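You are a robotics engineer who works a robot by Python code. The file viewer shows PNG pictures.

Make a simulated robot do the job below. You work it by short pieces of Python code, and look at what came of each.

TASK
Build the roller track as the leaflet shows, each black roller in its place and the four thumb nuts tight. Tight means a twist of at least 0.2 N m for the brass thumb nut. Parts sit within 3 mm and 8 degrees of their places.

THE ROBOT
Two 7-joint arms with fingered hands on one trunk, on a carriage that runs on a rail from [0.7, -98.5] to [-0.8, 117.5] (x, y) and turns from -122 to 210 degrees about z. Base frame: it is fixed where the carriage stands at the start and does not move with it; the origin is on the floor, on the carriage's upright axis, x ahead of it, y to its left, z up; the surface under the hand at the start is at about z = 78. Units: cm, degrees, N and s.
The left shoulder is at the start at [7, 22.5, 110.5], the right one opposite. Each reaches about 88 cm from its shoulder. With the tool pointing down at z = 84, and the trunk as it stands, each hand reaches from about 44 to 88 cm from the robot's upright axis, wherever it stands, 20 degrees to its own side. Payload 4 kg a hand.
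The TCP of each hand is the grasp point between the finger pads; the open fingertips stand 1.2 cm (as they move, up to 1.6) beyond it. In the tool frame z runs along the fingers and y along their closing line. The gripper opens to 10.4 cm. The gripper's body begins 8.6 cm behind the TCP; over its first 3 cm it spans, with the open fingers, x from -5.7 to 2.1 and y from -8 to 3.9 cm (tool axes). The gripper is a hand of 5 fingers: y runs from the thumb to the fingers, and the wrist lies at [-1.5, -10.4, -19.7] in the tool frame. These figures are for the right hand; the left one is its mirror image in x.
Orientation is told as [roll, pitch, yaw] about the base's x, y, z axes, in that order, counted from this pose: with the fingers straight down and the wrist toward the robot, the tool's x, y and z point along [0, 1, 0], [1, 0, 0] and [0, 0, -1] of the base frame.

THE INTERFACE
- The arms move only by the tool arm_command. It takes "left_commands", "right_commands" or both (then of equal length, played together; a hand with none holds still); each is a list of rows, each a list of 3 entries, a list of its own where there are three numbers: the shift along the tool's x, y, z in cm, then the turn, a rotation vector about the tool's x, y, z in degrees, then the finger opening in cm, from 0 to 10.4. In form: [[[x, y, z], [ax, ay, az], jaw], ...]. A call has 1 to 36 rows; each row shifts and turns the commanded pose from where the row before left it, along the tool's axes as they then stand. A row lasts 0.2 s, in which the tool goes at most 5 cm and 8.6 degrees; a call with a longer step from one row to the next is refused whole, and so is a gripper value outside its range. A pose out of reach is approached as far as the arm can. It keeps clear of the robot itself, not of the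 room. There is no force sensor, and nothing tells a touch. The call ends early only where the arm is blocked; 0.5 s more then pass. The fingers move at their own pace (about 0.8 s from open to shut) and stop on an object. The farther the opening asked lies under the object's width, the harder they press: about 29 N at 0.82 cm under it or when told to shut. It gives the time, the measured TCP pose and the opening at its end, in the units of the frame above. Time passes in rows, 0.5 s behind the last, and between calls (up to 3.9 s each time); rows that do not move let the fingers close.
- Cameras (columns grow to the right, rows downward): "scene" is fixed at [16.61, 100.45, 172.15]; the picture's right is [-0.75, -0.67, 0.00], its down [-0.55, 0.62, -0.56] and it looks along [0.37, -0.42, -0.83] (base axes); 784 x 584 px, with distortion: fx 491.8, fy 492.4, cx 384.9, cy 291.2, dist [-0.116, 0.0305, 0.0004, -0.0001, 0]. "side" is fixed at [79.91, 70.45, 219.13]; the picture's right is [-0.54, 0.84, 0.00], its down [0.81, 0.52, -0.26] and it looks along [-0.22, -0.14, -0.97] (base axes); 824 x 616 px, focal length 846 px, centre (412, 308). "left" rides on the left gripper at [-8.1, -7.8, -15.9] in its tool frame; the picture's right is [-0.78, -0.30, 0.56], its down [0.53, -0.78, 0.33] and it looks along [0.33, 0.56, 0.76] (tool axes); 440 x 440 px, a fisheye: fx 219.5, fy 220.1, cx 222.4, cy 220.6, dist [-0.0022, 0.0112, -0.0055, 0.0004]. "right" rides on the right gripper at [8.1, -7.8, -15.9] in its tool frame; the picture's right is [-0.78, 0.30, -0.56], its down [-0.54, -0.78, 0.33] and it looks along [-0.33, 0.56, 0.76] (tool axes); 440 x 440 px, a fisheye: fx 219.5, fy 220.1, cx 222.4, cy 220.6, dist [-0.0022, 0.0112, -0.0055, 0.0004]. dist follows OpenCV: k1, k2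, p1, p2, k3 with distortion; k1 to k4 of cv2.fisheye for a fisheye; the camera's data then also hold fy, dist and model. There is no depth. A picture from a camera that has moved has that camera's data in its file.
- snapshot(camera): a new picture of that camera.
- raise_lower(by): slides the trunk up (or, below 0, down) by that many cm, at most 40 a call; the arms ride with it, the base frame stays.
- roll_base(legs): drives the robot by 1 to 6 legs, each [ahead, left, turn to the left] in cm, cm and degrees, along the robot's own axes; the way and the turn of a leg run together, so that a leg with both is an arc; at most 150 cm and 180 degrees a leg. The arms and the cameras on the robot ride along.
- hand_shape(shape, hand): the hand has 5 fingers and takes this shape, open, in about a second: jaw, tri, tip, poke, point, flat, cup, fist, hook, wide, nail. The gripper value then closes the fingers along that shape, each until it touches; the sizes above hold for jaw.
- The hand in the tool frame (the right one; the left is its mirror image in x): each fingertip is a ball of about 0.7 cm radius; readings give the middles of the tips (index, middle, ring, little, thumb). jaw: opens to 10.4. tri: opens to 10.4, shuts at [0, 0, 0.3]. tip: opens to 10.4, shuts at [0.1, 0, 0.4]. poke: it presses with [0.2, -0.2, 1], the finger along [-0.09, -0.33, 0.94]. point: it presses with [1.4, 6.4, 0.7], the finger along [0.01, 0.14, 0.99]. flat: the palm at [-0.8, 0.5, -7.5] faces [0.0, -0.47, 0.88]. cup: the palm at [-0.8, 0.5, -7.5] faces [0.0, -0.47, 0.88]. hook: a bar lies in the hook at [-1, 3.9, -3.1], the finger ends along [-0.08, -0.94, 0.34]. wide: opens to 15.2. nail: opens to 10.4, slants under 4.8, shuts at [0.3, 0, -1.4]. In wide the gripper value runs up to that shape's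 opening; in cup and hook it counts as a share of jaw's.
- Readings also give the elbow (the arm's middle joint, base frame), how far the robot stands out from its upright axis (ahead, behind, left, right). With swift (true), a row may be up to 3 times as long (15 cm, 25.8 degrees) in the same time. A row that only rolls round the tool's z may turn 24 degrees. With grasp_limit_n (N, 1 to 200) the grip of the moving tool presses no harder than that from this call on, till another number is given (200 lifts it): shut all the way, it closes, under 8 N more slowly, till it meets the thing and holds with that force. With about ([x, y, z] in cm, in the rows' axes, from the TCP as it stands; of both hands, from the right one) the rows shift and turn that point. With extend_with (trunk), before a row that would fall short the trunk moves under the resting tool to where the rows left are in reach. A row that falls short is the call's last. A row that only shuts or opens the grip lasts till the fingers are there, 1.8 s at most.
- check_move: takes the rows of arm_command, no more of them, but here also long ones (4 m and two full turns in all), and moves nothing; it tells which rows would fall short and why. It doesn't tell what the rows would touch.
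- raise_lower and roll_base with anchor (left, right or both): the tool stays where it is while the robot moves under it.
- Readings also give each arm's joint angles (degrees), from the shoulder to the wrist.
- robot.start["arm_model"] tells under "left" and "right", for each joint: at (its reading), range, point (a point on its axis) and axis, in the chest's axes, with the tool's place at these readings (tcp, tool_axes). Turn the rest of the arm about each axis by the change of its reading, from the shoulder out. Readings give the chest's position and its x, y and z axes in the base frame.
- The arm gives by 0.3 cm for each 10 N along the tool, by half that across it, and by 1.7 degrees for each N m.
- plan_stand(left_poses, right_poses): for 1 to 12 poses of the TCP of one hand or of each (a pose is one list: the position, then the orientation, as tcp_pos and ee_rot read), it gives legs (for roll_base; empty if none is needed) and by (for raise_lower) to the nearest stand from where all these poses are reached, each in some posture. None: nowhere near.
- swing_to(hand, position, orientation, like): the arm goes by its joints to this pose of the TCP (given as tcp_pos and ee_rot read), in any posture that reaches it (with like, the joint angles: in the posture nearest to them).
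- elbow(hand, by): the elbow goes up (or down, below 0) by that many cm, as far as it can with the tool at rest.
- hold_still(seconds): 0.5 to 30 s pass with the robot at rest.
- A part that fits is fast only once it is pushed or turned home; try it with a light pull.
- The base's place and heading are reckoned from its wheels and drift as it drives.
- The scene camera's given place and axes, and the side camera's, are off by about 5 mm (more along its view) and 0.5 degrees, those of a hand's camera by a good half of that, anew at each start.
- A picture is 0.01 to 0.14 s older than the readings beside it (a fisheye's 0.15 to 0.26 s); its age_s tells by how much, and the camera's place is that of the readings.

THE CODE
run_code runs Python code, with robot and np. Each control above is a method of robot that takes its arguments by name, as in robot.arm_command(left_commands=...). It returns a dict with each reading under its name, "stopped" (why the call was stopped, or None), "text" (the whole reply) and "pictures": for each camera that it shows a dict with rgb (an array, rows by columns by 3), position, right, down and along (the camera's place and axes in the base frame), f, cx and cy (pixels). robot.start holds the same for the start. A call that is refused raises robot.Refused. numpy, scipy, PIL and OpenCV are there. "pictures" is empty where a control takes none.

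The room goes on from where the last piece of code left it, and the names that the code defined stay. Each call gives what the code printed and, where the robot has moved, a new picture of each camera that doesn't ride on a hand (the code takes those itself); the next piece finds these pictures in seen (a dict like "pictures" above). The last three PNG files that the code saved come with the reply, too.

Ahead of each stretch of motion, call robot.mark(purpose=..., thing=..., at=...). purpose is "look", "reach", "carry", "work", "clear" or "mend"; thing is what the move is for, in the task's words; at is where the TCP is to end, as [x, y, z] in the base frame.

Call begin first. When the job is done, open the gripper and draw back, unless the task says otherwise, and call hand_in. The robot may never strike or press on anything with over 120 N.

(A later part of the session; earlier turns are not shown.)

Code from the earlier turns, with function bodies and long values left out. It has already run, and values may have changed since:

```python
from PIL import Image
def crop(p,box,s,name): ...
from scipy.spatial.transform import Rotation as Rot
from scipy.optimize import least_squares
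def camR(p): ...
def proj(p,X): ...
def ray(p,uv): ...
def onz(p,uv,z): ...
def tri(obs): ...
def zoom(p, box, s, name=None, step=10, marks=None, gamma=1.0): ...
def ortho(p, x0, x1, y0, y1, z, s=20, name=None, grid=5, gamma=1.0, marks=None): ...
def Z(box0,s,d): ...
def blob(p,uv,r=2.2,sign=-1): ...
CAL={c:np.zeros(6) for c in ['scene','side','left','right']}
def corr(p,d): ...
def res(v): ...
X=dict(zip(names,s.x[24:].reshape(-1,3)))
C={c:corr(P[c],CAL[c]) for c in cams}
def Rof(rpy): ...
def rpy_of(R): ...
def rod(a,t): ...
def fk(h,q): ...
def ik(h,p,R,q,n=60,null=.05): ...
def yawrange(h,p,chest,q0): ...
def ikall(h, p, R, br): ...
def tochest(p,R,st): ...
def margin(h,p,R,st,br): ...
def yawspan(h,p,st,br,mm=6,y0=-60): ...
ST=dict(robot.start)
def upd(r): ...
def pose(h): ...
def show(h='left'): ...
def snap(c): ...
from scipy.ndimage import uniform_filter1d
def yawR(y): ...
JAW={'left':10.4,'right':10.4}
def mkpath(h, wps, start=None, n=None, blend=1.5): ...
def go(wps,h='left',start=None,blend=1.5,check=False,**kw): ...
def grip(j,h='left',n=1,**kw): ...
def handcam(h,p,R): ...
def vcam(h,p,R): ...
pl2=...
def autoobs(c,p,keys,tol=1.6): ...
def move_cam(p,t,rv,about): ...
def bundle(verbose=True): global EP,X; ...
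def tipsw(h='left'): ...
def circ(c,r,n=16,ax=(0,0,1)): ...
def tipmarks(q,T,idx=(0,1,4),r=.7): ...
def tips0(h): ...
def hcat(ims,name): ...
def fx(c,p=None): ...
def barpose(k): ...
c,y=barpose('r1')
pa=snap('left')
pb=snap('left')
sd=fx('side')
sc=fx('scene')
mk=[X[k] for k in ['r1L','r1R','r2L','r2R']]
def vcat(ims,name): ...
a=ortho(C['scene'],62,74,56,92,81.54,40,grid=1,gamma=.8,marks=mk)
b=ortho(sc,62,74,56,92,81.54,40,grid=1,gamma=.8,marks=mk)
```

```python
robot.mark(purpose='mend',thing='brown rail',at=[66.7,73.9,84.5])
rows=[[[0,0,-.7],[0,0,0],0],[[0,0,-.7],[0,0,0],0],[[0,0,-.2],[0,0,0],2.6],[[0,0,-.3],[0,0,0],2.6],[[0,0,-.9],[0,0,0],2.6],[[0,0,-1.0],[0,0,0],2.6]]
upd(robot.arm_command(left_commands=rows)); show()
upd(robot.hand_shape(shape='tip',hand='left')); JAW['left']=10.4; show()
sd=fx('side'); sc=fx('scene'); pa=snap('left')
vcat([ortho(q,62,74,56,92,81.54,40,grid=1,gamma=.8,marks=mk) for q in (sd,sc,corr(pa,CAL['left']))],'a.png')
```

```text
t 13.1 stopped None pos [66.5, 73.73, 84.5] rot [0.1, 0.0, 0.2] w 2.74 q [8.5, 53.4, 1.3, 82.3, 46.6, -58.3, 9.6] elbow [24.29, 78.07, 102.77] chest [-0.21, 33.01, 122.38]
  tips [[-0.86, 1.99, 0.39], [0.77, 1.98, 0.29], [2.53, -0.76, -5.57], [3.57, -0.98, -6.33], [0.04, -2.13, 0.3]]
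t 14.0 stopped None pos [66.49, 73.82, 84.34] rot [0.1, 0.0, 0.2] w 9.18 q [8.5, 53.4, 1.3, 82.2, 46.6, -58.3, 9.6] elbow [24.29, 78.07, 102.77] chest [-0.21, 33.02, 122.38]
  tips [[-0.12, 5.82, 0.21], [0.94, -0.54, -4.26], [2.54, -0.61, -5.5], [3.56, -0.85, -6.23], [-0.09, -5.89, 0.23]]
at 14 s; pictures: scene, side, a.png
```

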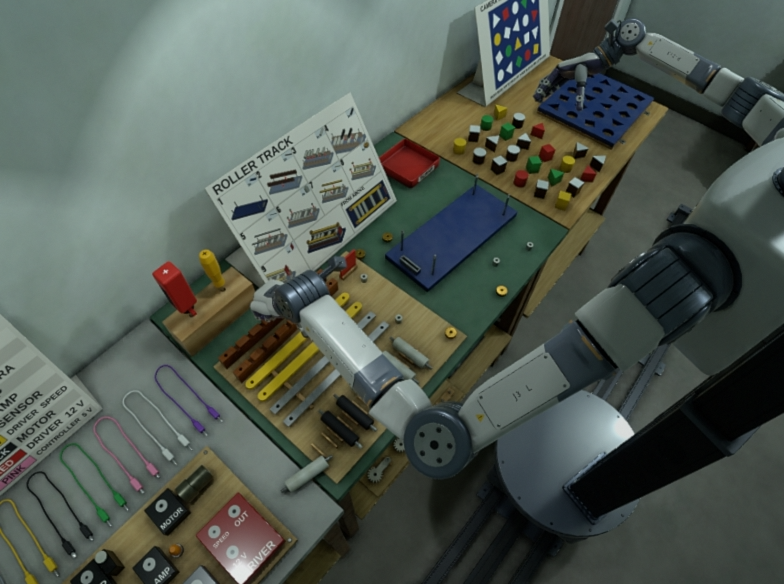

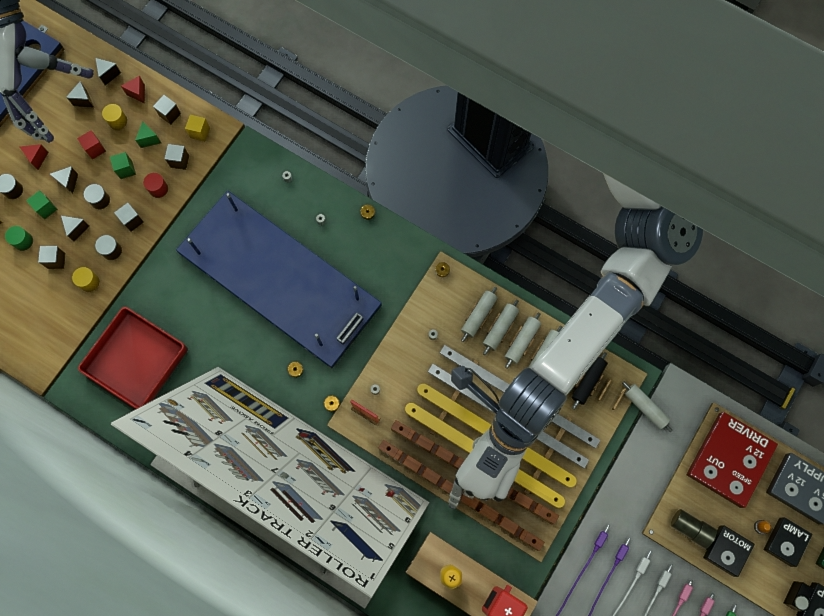

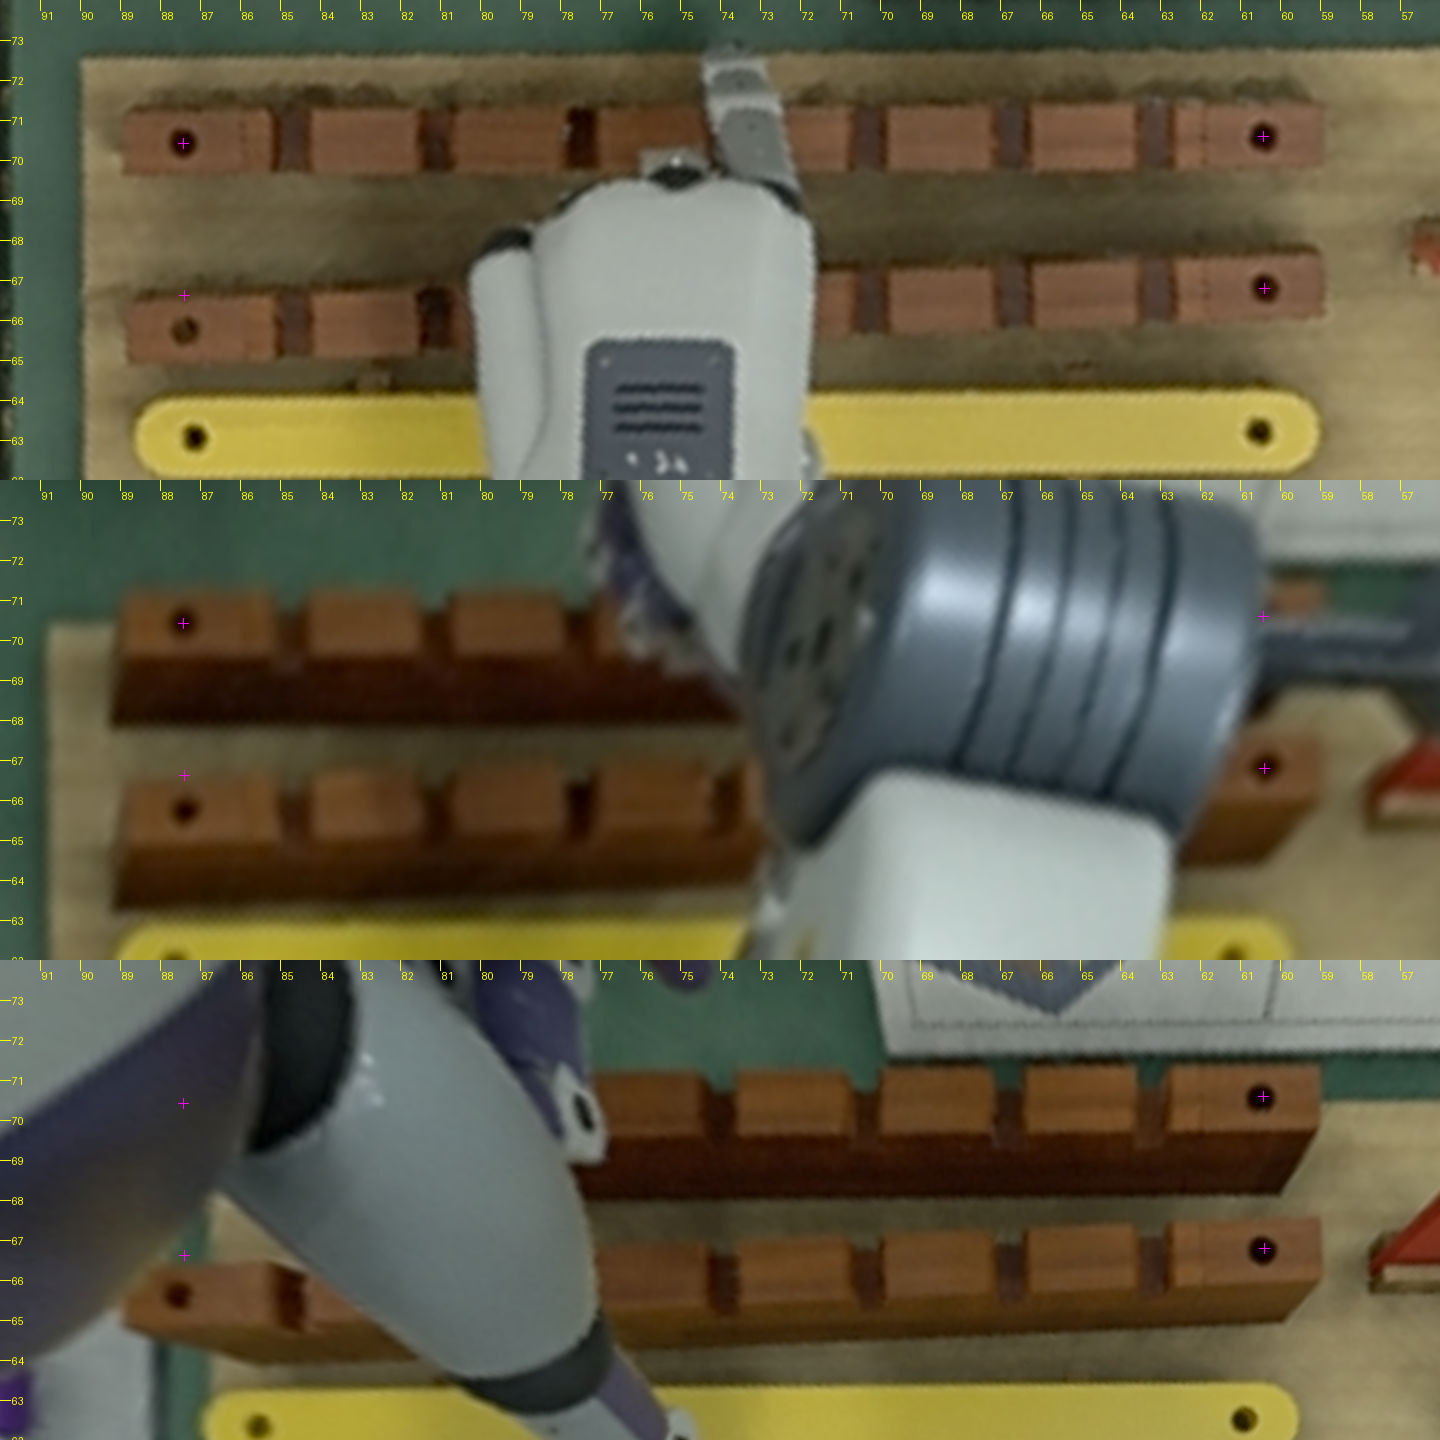

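```python
def mkpath(h,wps,start=None,n=None,blend=1.5):
    p,R=start if start is not None else pose(h); j=JAW[h]; K=20
    Ps=[p];Qs=[Rot.from_matrix(R).as_quat()];Js=[j]
    for w in wps:
        p1=np.array(w[0],float); R1=R if w[1] is None else (yawR(w[1]) if np.isscalar(w[1]) else w[1]); j1=j if w[2] is None else w[2]
        rv=Rot.from_matrix(R1@R.T).as_rotvec(); T=max(np.linalg.norm(p1-p)/w[3],np.degrees(np.linalg.norm(rv))/(w[4] if len(w)>4 else 7.8),.3)
        m=int(np.ceil(T*K)); s=np.arange(1,m+1)/m
        Ps+=list(p+(p1-p)*s[:,None]); Js+=[j1]*m
        for q in (Rot.from_rotvec(s[:,None]*rv)*Rot.from_matrix(R)).as_quat(): Qs.append(q if q@Qs[-1]>0 else -q)
        p,R,j=p1,R1,j1
    A=np.c_[np.array(Ps),np.array(Qs)]; b=int(blend*K/2); Js=[Js[1]]*(b+1)+Js[1:]+[Js[-1]]*b
    if b: A=uniform_filter1d(np.vstack([np.tile(A[0],(b,1)),A,np.tile(A[-1],(b,1))]),2*b+1,axis=0,mode='nearest')
    N=max(int(np.ceil((len(A)-1)/K)),n or 0); ii=np.linspace(0,len(A)-1,N+1)
    B=np.stack([np.interp(ii,np.arange(len(A)),A[:,c]) for c in range(7)],1); Rs=Rot.from_quat(B[:,3:7]).as_matrix()
    rows=[]
    for i in range(N):
        rows.append([(Rs[i].T@(B[i+1,:3]-B[i,:3])).round(4).tolist(),np.degrees(Rot.from_matrix(Rs[i].T@Rs[i+1]).as_rotvec()).round(4).tolist(),float(Js[int((ii[i]+ii[i+1])/2)])])
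    rows[-1][2]=float(j)
    return rows,(p,R),j
def holeat(q,guess,z,r=2.4): return onz(q,blob(q,blob(q,proj(q,guess),3.0),r),z)
X['r1R_now']=holeat(sd,[66.79,60.4,81.54],81.54); X['r1L_now']=holeat(sd,[65.75,87.38,81.54],81.54); print(X['r1R_now'],X['r1L_now'])
robot.mark(purpose='reach',thing='brown rail',at=[66.4,74.0,80.7])
go([((66.4,73.98,83.0),2.2,2.3,.5)])
pa=snap('left'); q=corr(pa,CAL['left'])
zoom(pa,(160,180,290,330),8,'a.png',gamma=.6,marks=tipmarks(q,tipsw(),(0,4)))
```

```text
[66.79 60.39 81.54] [65.74 87.33 81.54]
rows 5 err [0.18 0.07 0.08] [-0.2  -0.11  0.1 ]
t 15.7 stopped None pos [66.58, 74.05, 83.08] rot [-0.2, -0.1, 2.3] w 2.5 q [8.3, 51.9, 1.0, 81.0, 44.3, -56.9, 11.5] elbow [24.14, 77.46, 102.17] chest [-0.2, 33.01, 122.38]
  tips [[-0.04, 1.98, 0.41], [0.84, -0.39, -4.7], [2.54, -0.61, -5.5], [3.68, -0.81, -6.19], [-0.02, -2.12, 0.31]]
at 16 s; pictures: scene, side, a.png
```

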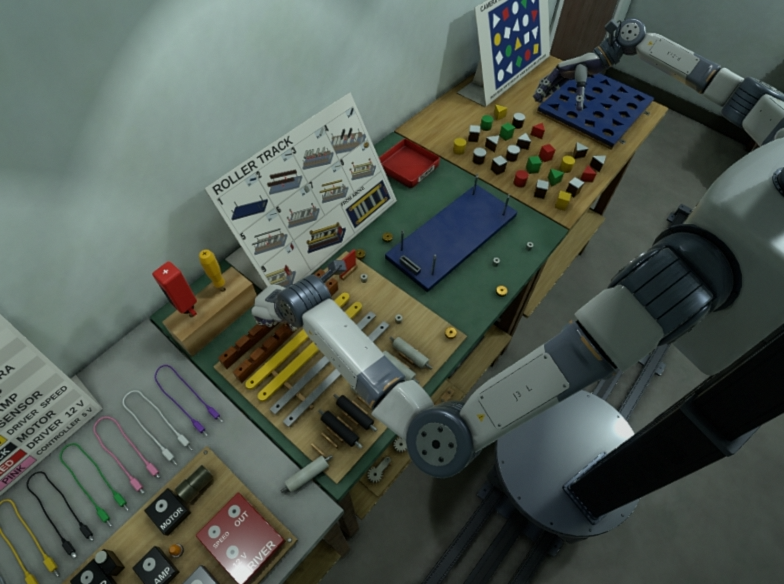

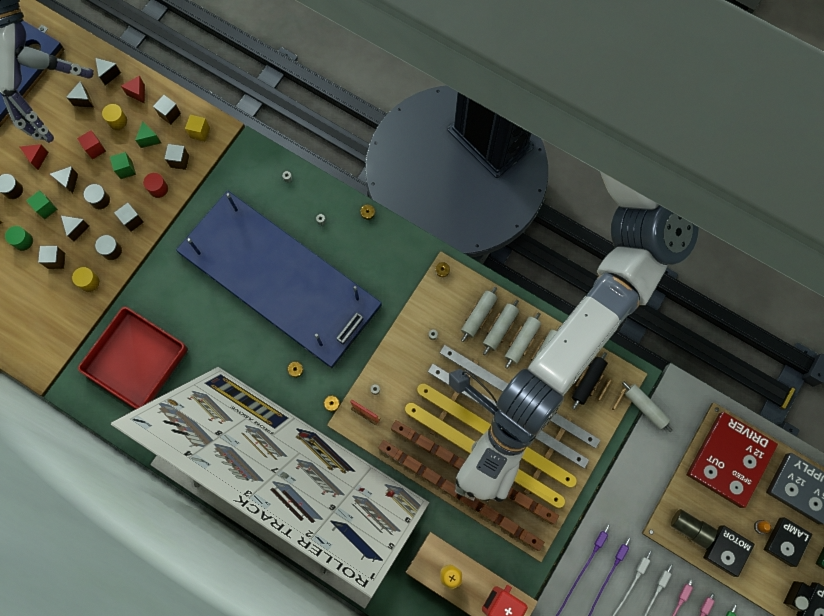

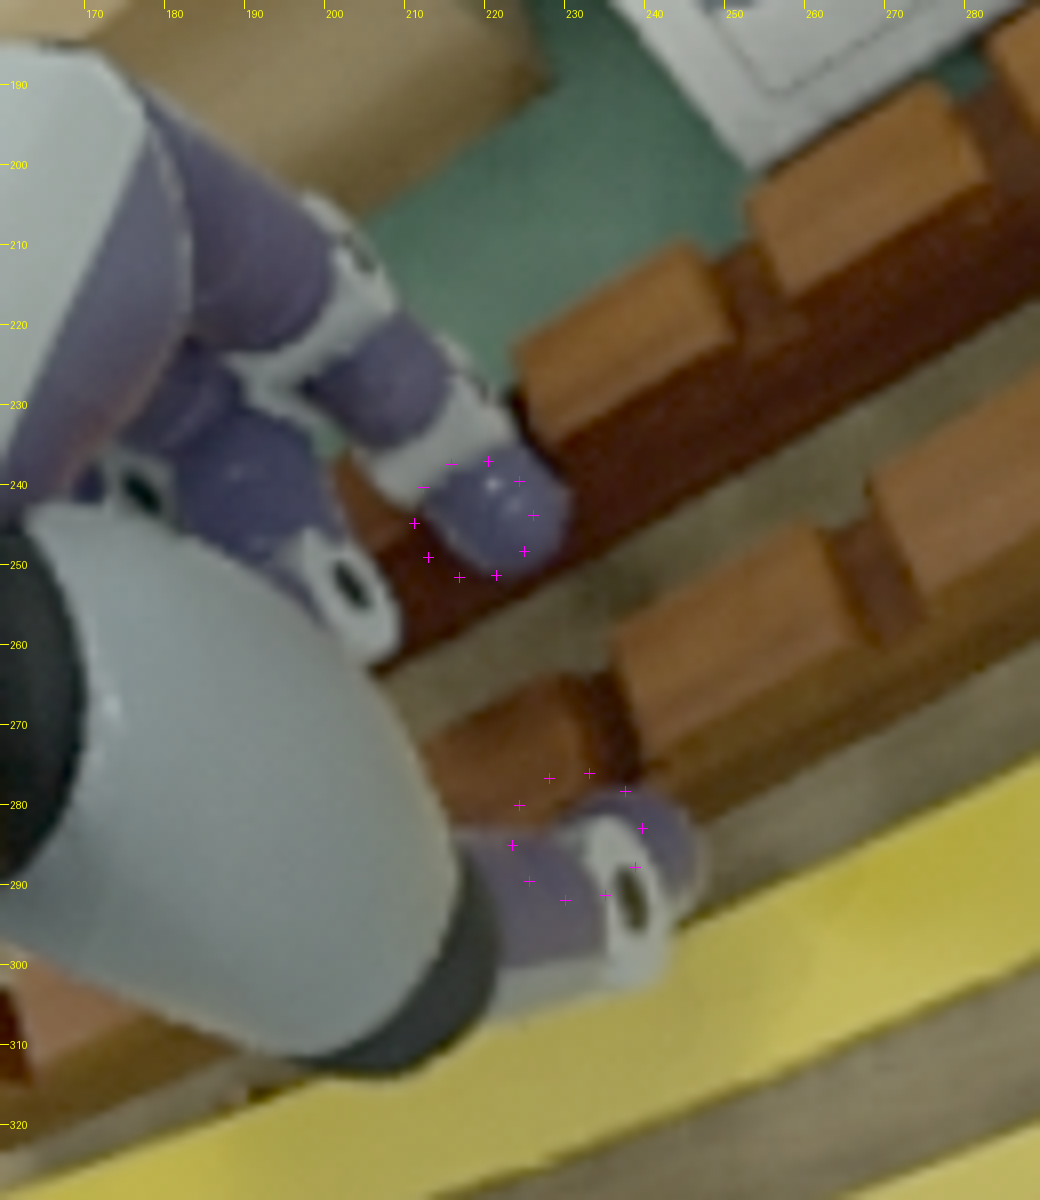

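```python
def pnp(p,keys,tol=4,c='left',extra=None,verbose=True):
    q=corr(p,CAL[c]); o=autoobs(c,p,keys,tol); pts=[X[k] for k in o]; uvs=list(o.values())
    if extra:
        for a,b in extra: pts.append(a); uvs.append(b)
    tcp=pose(c)[0]
    def res(v): return np.r_[((proj(move_cam(q,v[:3],v[3:],tcp),np.array(pts))-np.array(uvs))/.2).ravel(),v/[.08,.08,.08,.12,.12,.12]]
    s=least_squares(res,np.zeros(6),loss='soft_l1'); q2=move_cam(q,s.x[:3],s.x[3:],tcp)
    if verbose: print('pnp',list(o),'d',s.x,'res',np.abs(proj(q2,np.array(pts))-np.array(uvs)).max(1).round(2),'tcp',tcp+s.x[:3])
    return q2,tcp+s.x[:3],Rot.from_rotvec(np.radians(s.x[3:])).as_matrix()@pose(c)[1]
pa=snap('left'); r=robot.snapshot(camera='left'); print({k:v for k,v in r.items() if k!='pictures'})
q,tp,tR=pnp(pa,['S4','r2R','y1R','y2R','st1R','st2R','y1L','y2L','st1L','st2L'])
T=tp+np.array(ST['left_fingertips'])@tR.T
zoom(pa,(160,180,290,330),8,'a.png',gamma=.6,marks=tipmarks(q,T,(0,4)))
```

```text
{'stopped': None, 'text': 'taken', 'taken': ''}
pnp ['r2R', 'y1R', 'y2R', 'st2R', 'y1L', 'y2L', 'st1L', 'st2L'] d [ 0.06 -0.03  0.05 -0.07  0.   -0.09] res [0.04 0.06 0.19 0.11 0.03 0.04 0.05 0.02] tcp [66.64 74.02 83.13]
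at 16 s; pictures: a.png
```

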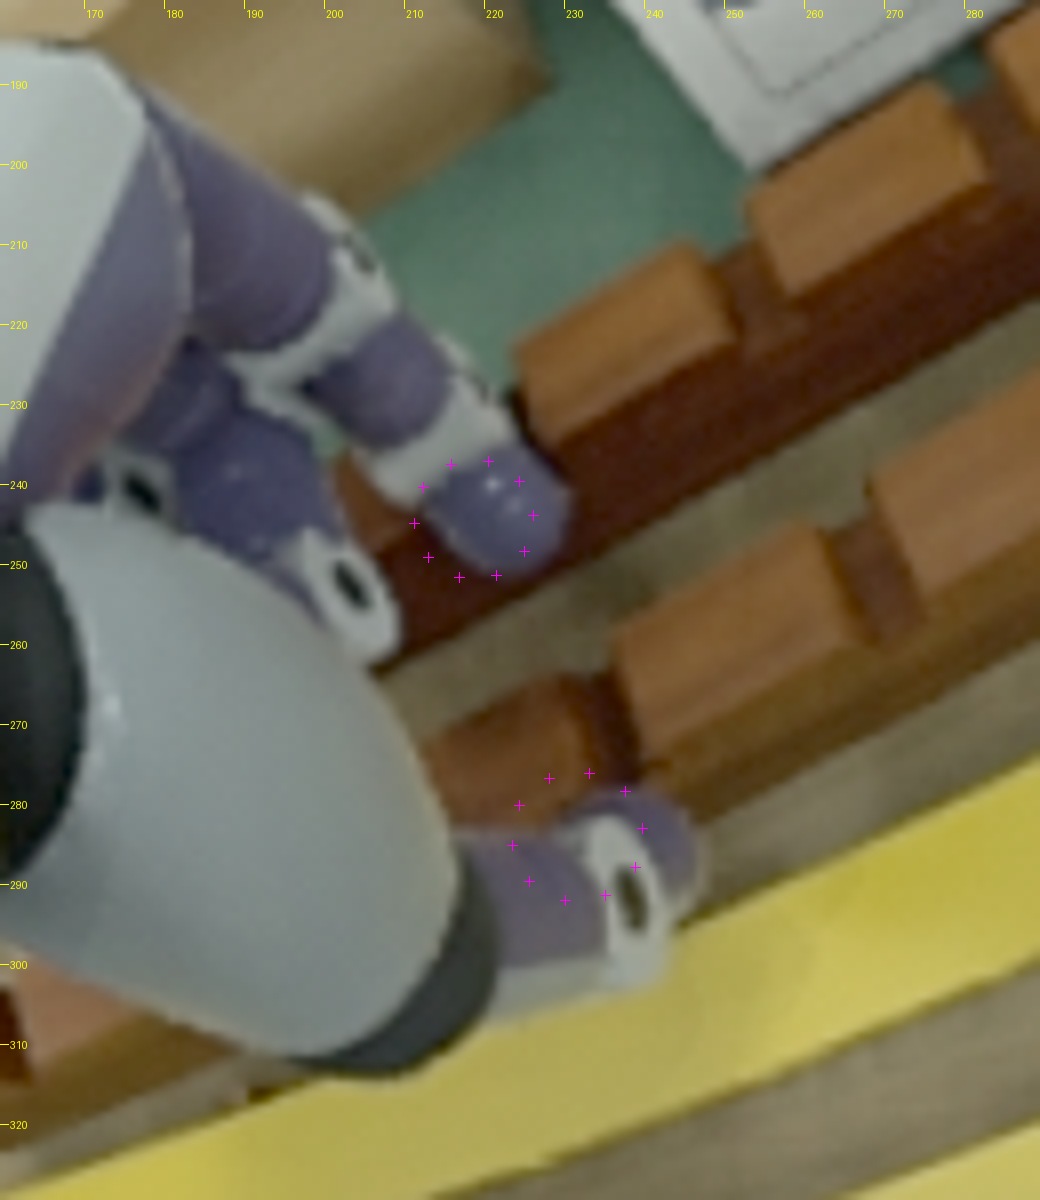

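```python
go([((66.40,73.88,82.4),2.2,2.3,1.0),((66.40,73.88,80.72),2.2,2.3,1.0)],start=(tp,tR))
```

```text
rows 4 err [-0.17 -0.05  0.61] [0.29 0.31 0.1 ]
t 17.0 stopped None pos [66.23, 73.83, 81.33] rot [0.3, 0.3, 2.3] w 2.65 q [8.3, 50.8, 0.1, 79.3, 43.3, -55.3, 10.9] elbow [23.96, 77.17, 101.58] chest [-0.38, 33.02, 122.47]
  tips [[0.01, 1.72, 0.34], [0.84, -0.39, -4.7], [2.54, -0.61, -5.5], [3.57, -0.79, -6.19], [0.03, -2.62, 0.44]]
at 17 s; pictures: scene, side
```

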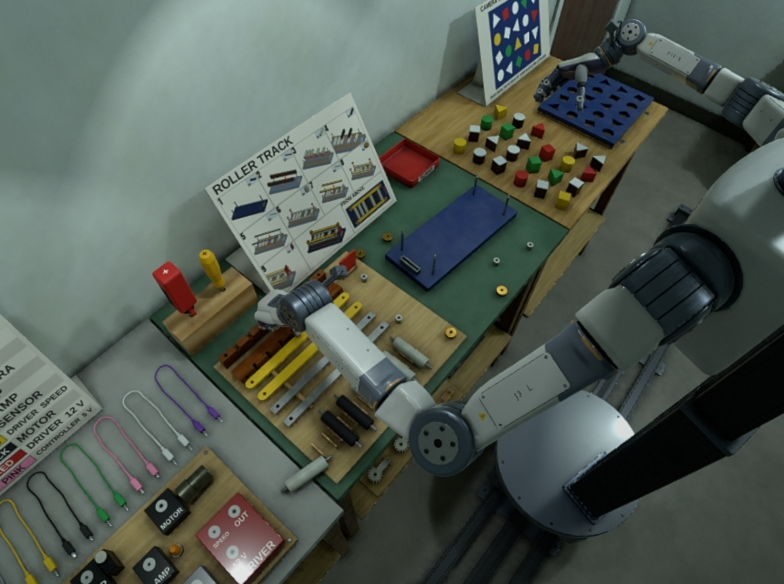

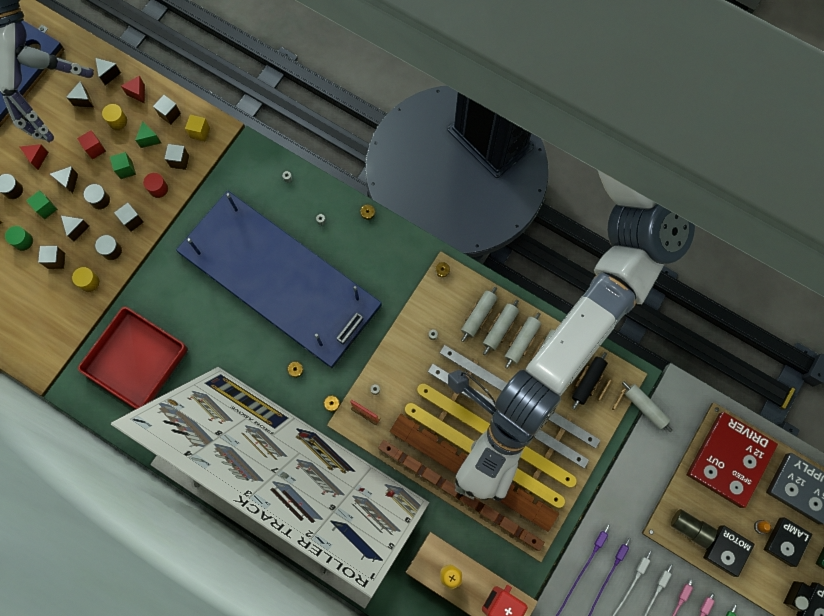

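```python
sd=fx('side'); sc=fx('scene'); pa=snap('left')
vcat([ortho(q,58,74,56,92,80.5,40,grid=1,gamma=.7) for q in (sd,sc)],'a.png')
q=corr(pa,CAL['left'])
zoom(pa,(150,130,420,360),5,'b.png',gamma=.6,marks=tipmarks(q,tipsw(),(0,4)))
zoom(sc,(210,265,350,395),8,'c.png',gamma=.6)
```

```text
at 17 s; pictures: a.png, b.png, c.png
```

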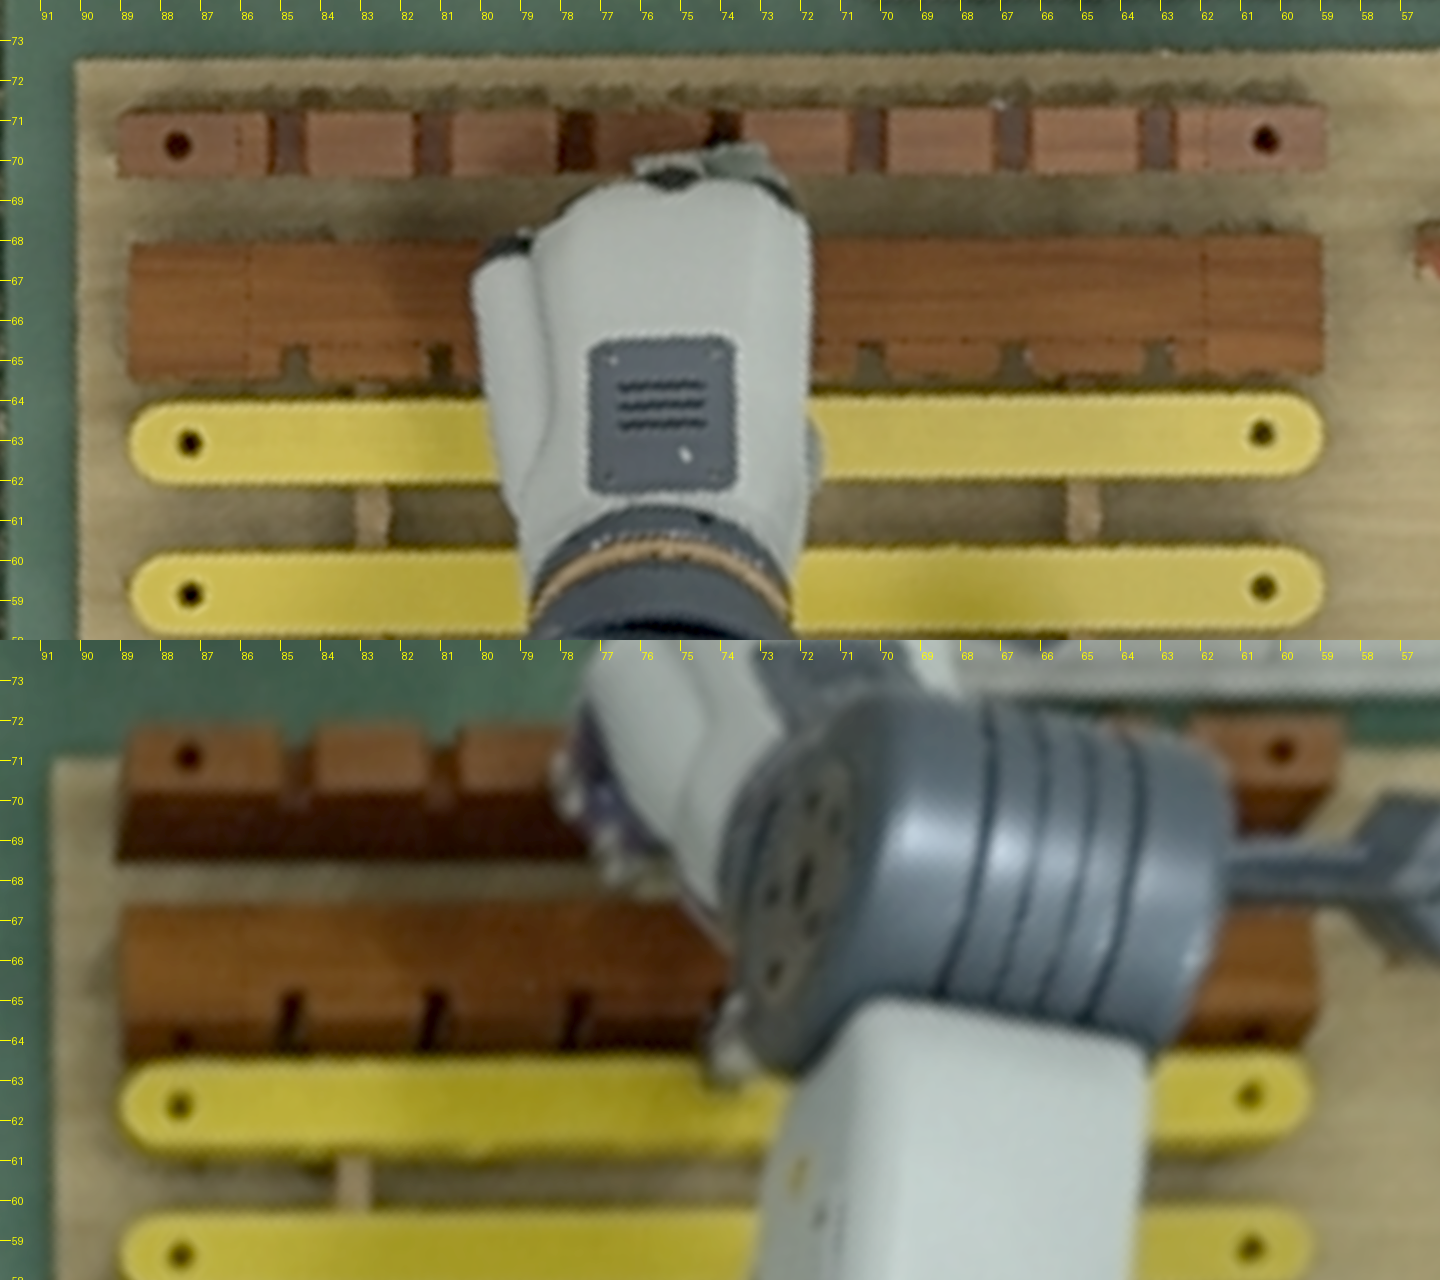

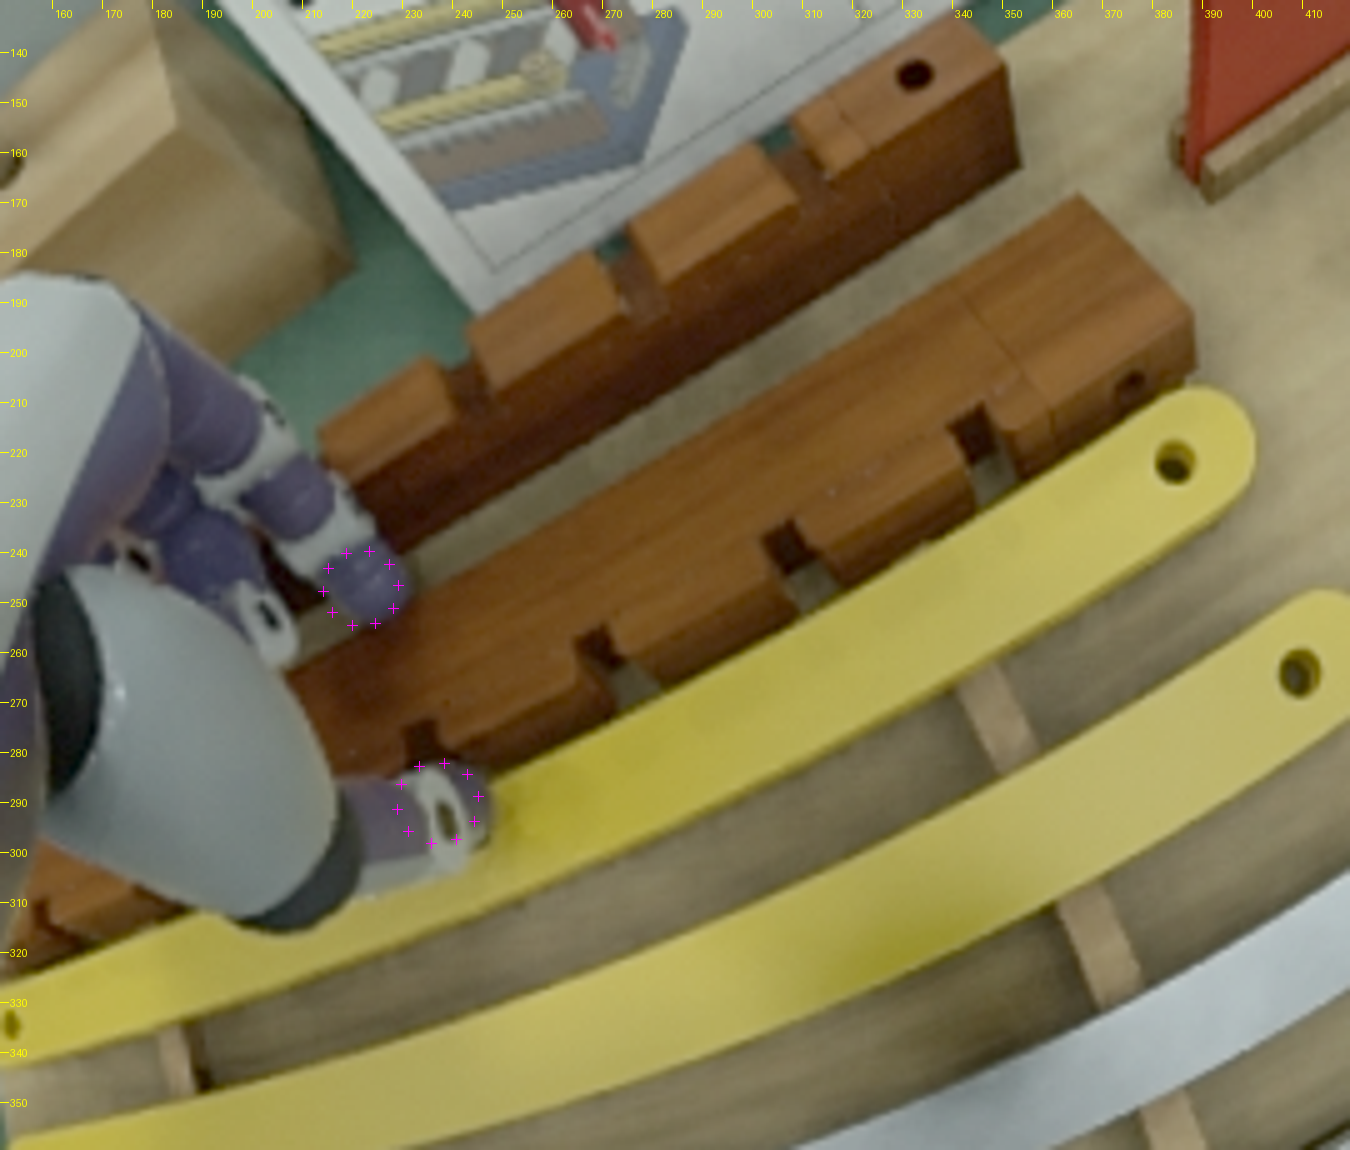

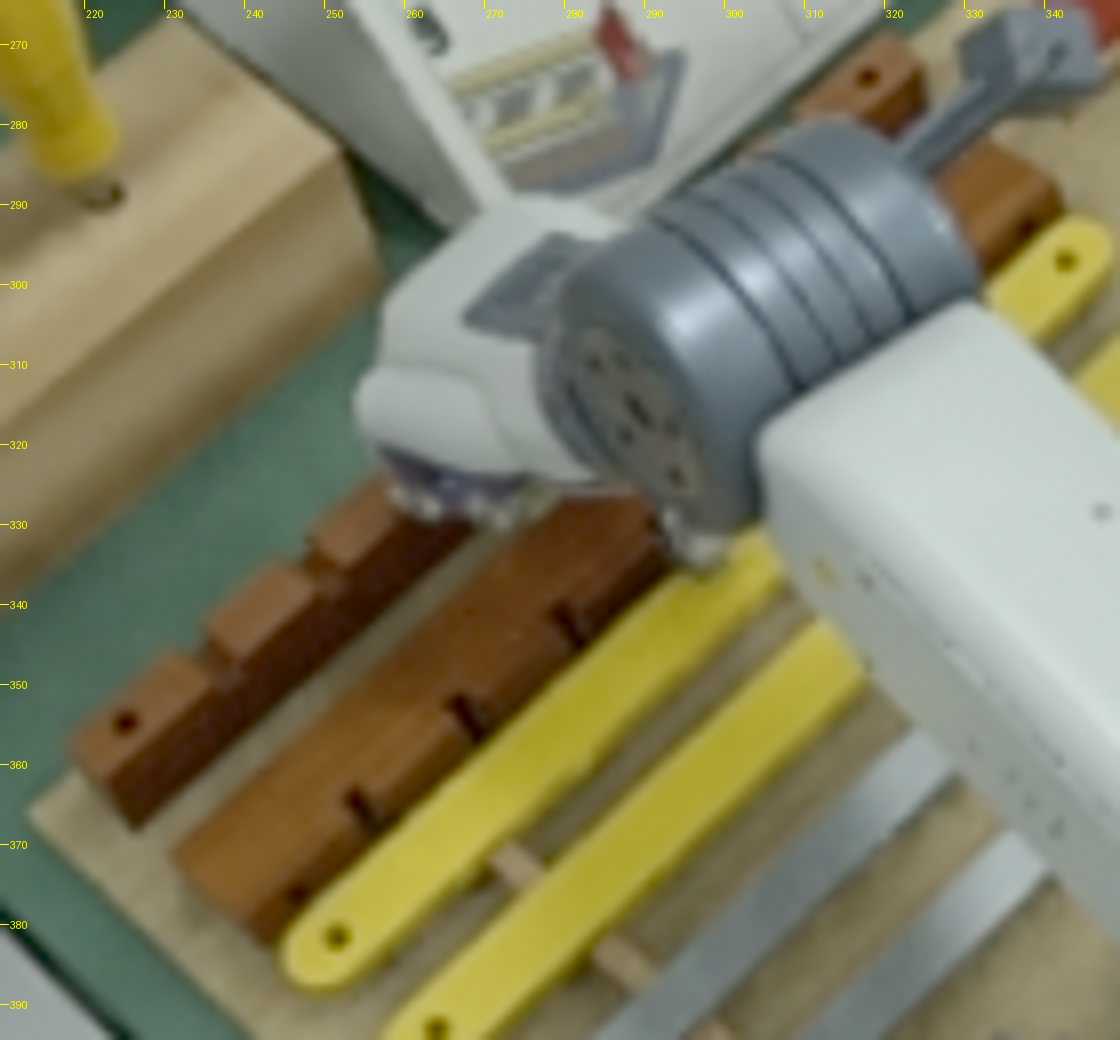

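```python
upd(robot.hold_still(seconds=0.5)); show()
sd=fx('side'); sc=fx('scene'); pa=snap('left'); pr3=snap('right')
q,tp,tR=pnp(pa,['S4','r2R','y1R','y2R','st1R','st2R','y1L','y2L','st1L','st2L'])
T=tp+np.array(ST['left_fingertips'])@tR.T; print(T[[0,4]])
a=zoom(pa,(195,225,270,315),10,gamma=.6,marks=tipmarks(q,T,(0,4)))
b=zoom(sc,(275,315,315,350),18,gamma=.6,marks=tipmarks(sc,T,(4,)))
hcat([a,b],'a.png')
qr=corr(pr3,CAL['right'])
ks=['tNR','tFR','tNL','tFL','fNR','fFR','fNL','fFL','cNR','cFR','cNL','cFL','S1','S2','N1','N2','N3','N4']
zoom(pr3,(25,180,175,330),9,'b.png',gamma=.7,marks=proj(qr,np.array([X[k] for k in ks])))
```

```text
t 17.5 stopped None pos [66.22, 73.83, 81.3] rot [0.3, 0.2, 2.3] w 2.35 q [8.2, 50.7, 0.1, 79.3, 43.3, -55.2, 10.9] elbow [23.96, 77.17, 101.58] chest [-0.39, 33.03, 122.47]
  tips [[0.01, 1.72, 0.34], [0.84, -0.39, -4.7], [2.54, -0.61, -5.5], [3.57, -0.79, -6.19], [0.04, -1.79, 0.34]]
pnp ['r2R', 'y1R', 'st2R', 'y1L', 'st1L', 'st2L'] d [ 0.   -0.18  0.09  0.06  0.08 -0.09] res [0.05 0.15 0.12 0.09 0.08 0.08] tcp [66.22 73.65 81.39]
[[67.94 73.73 81.04]
 [64.43 73.62 81.06]]
at 18 s; pictures: scene, side, a.png, b.png
```

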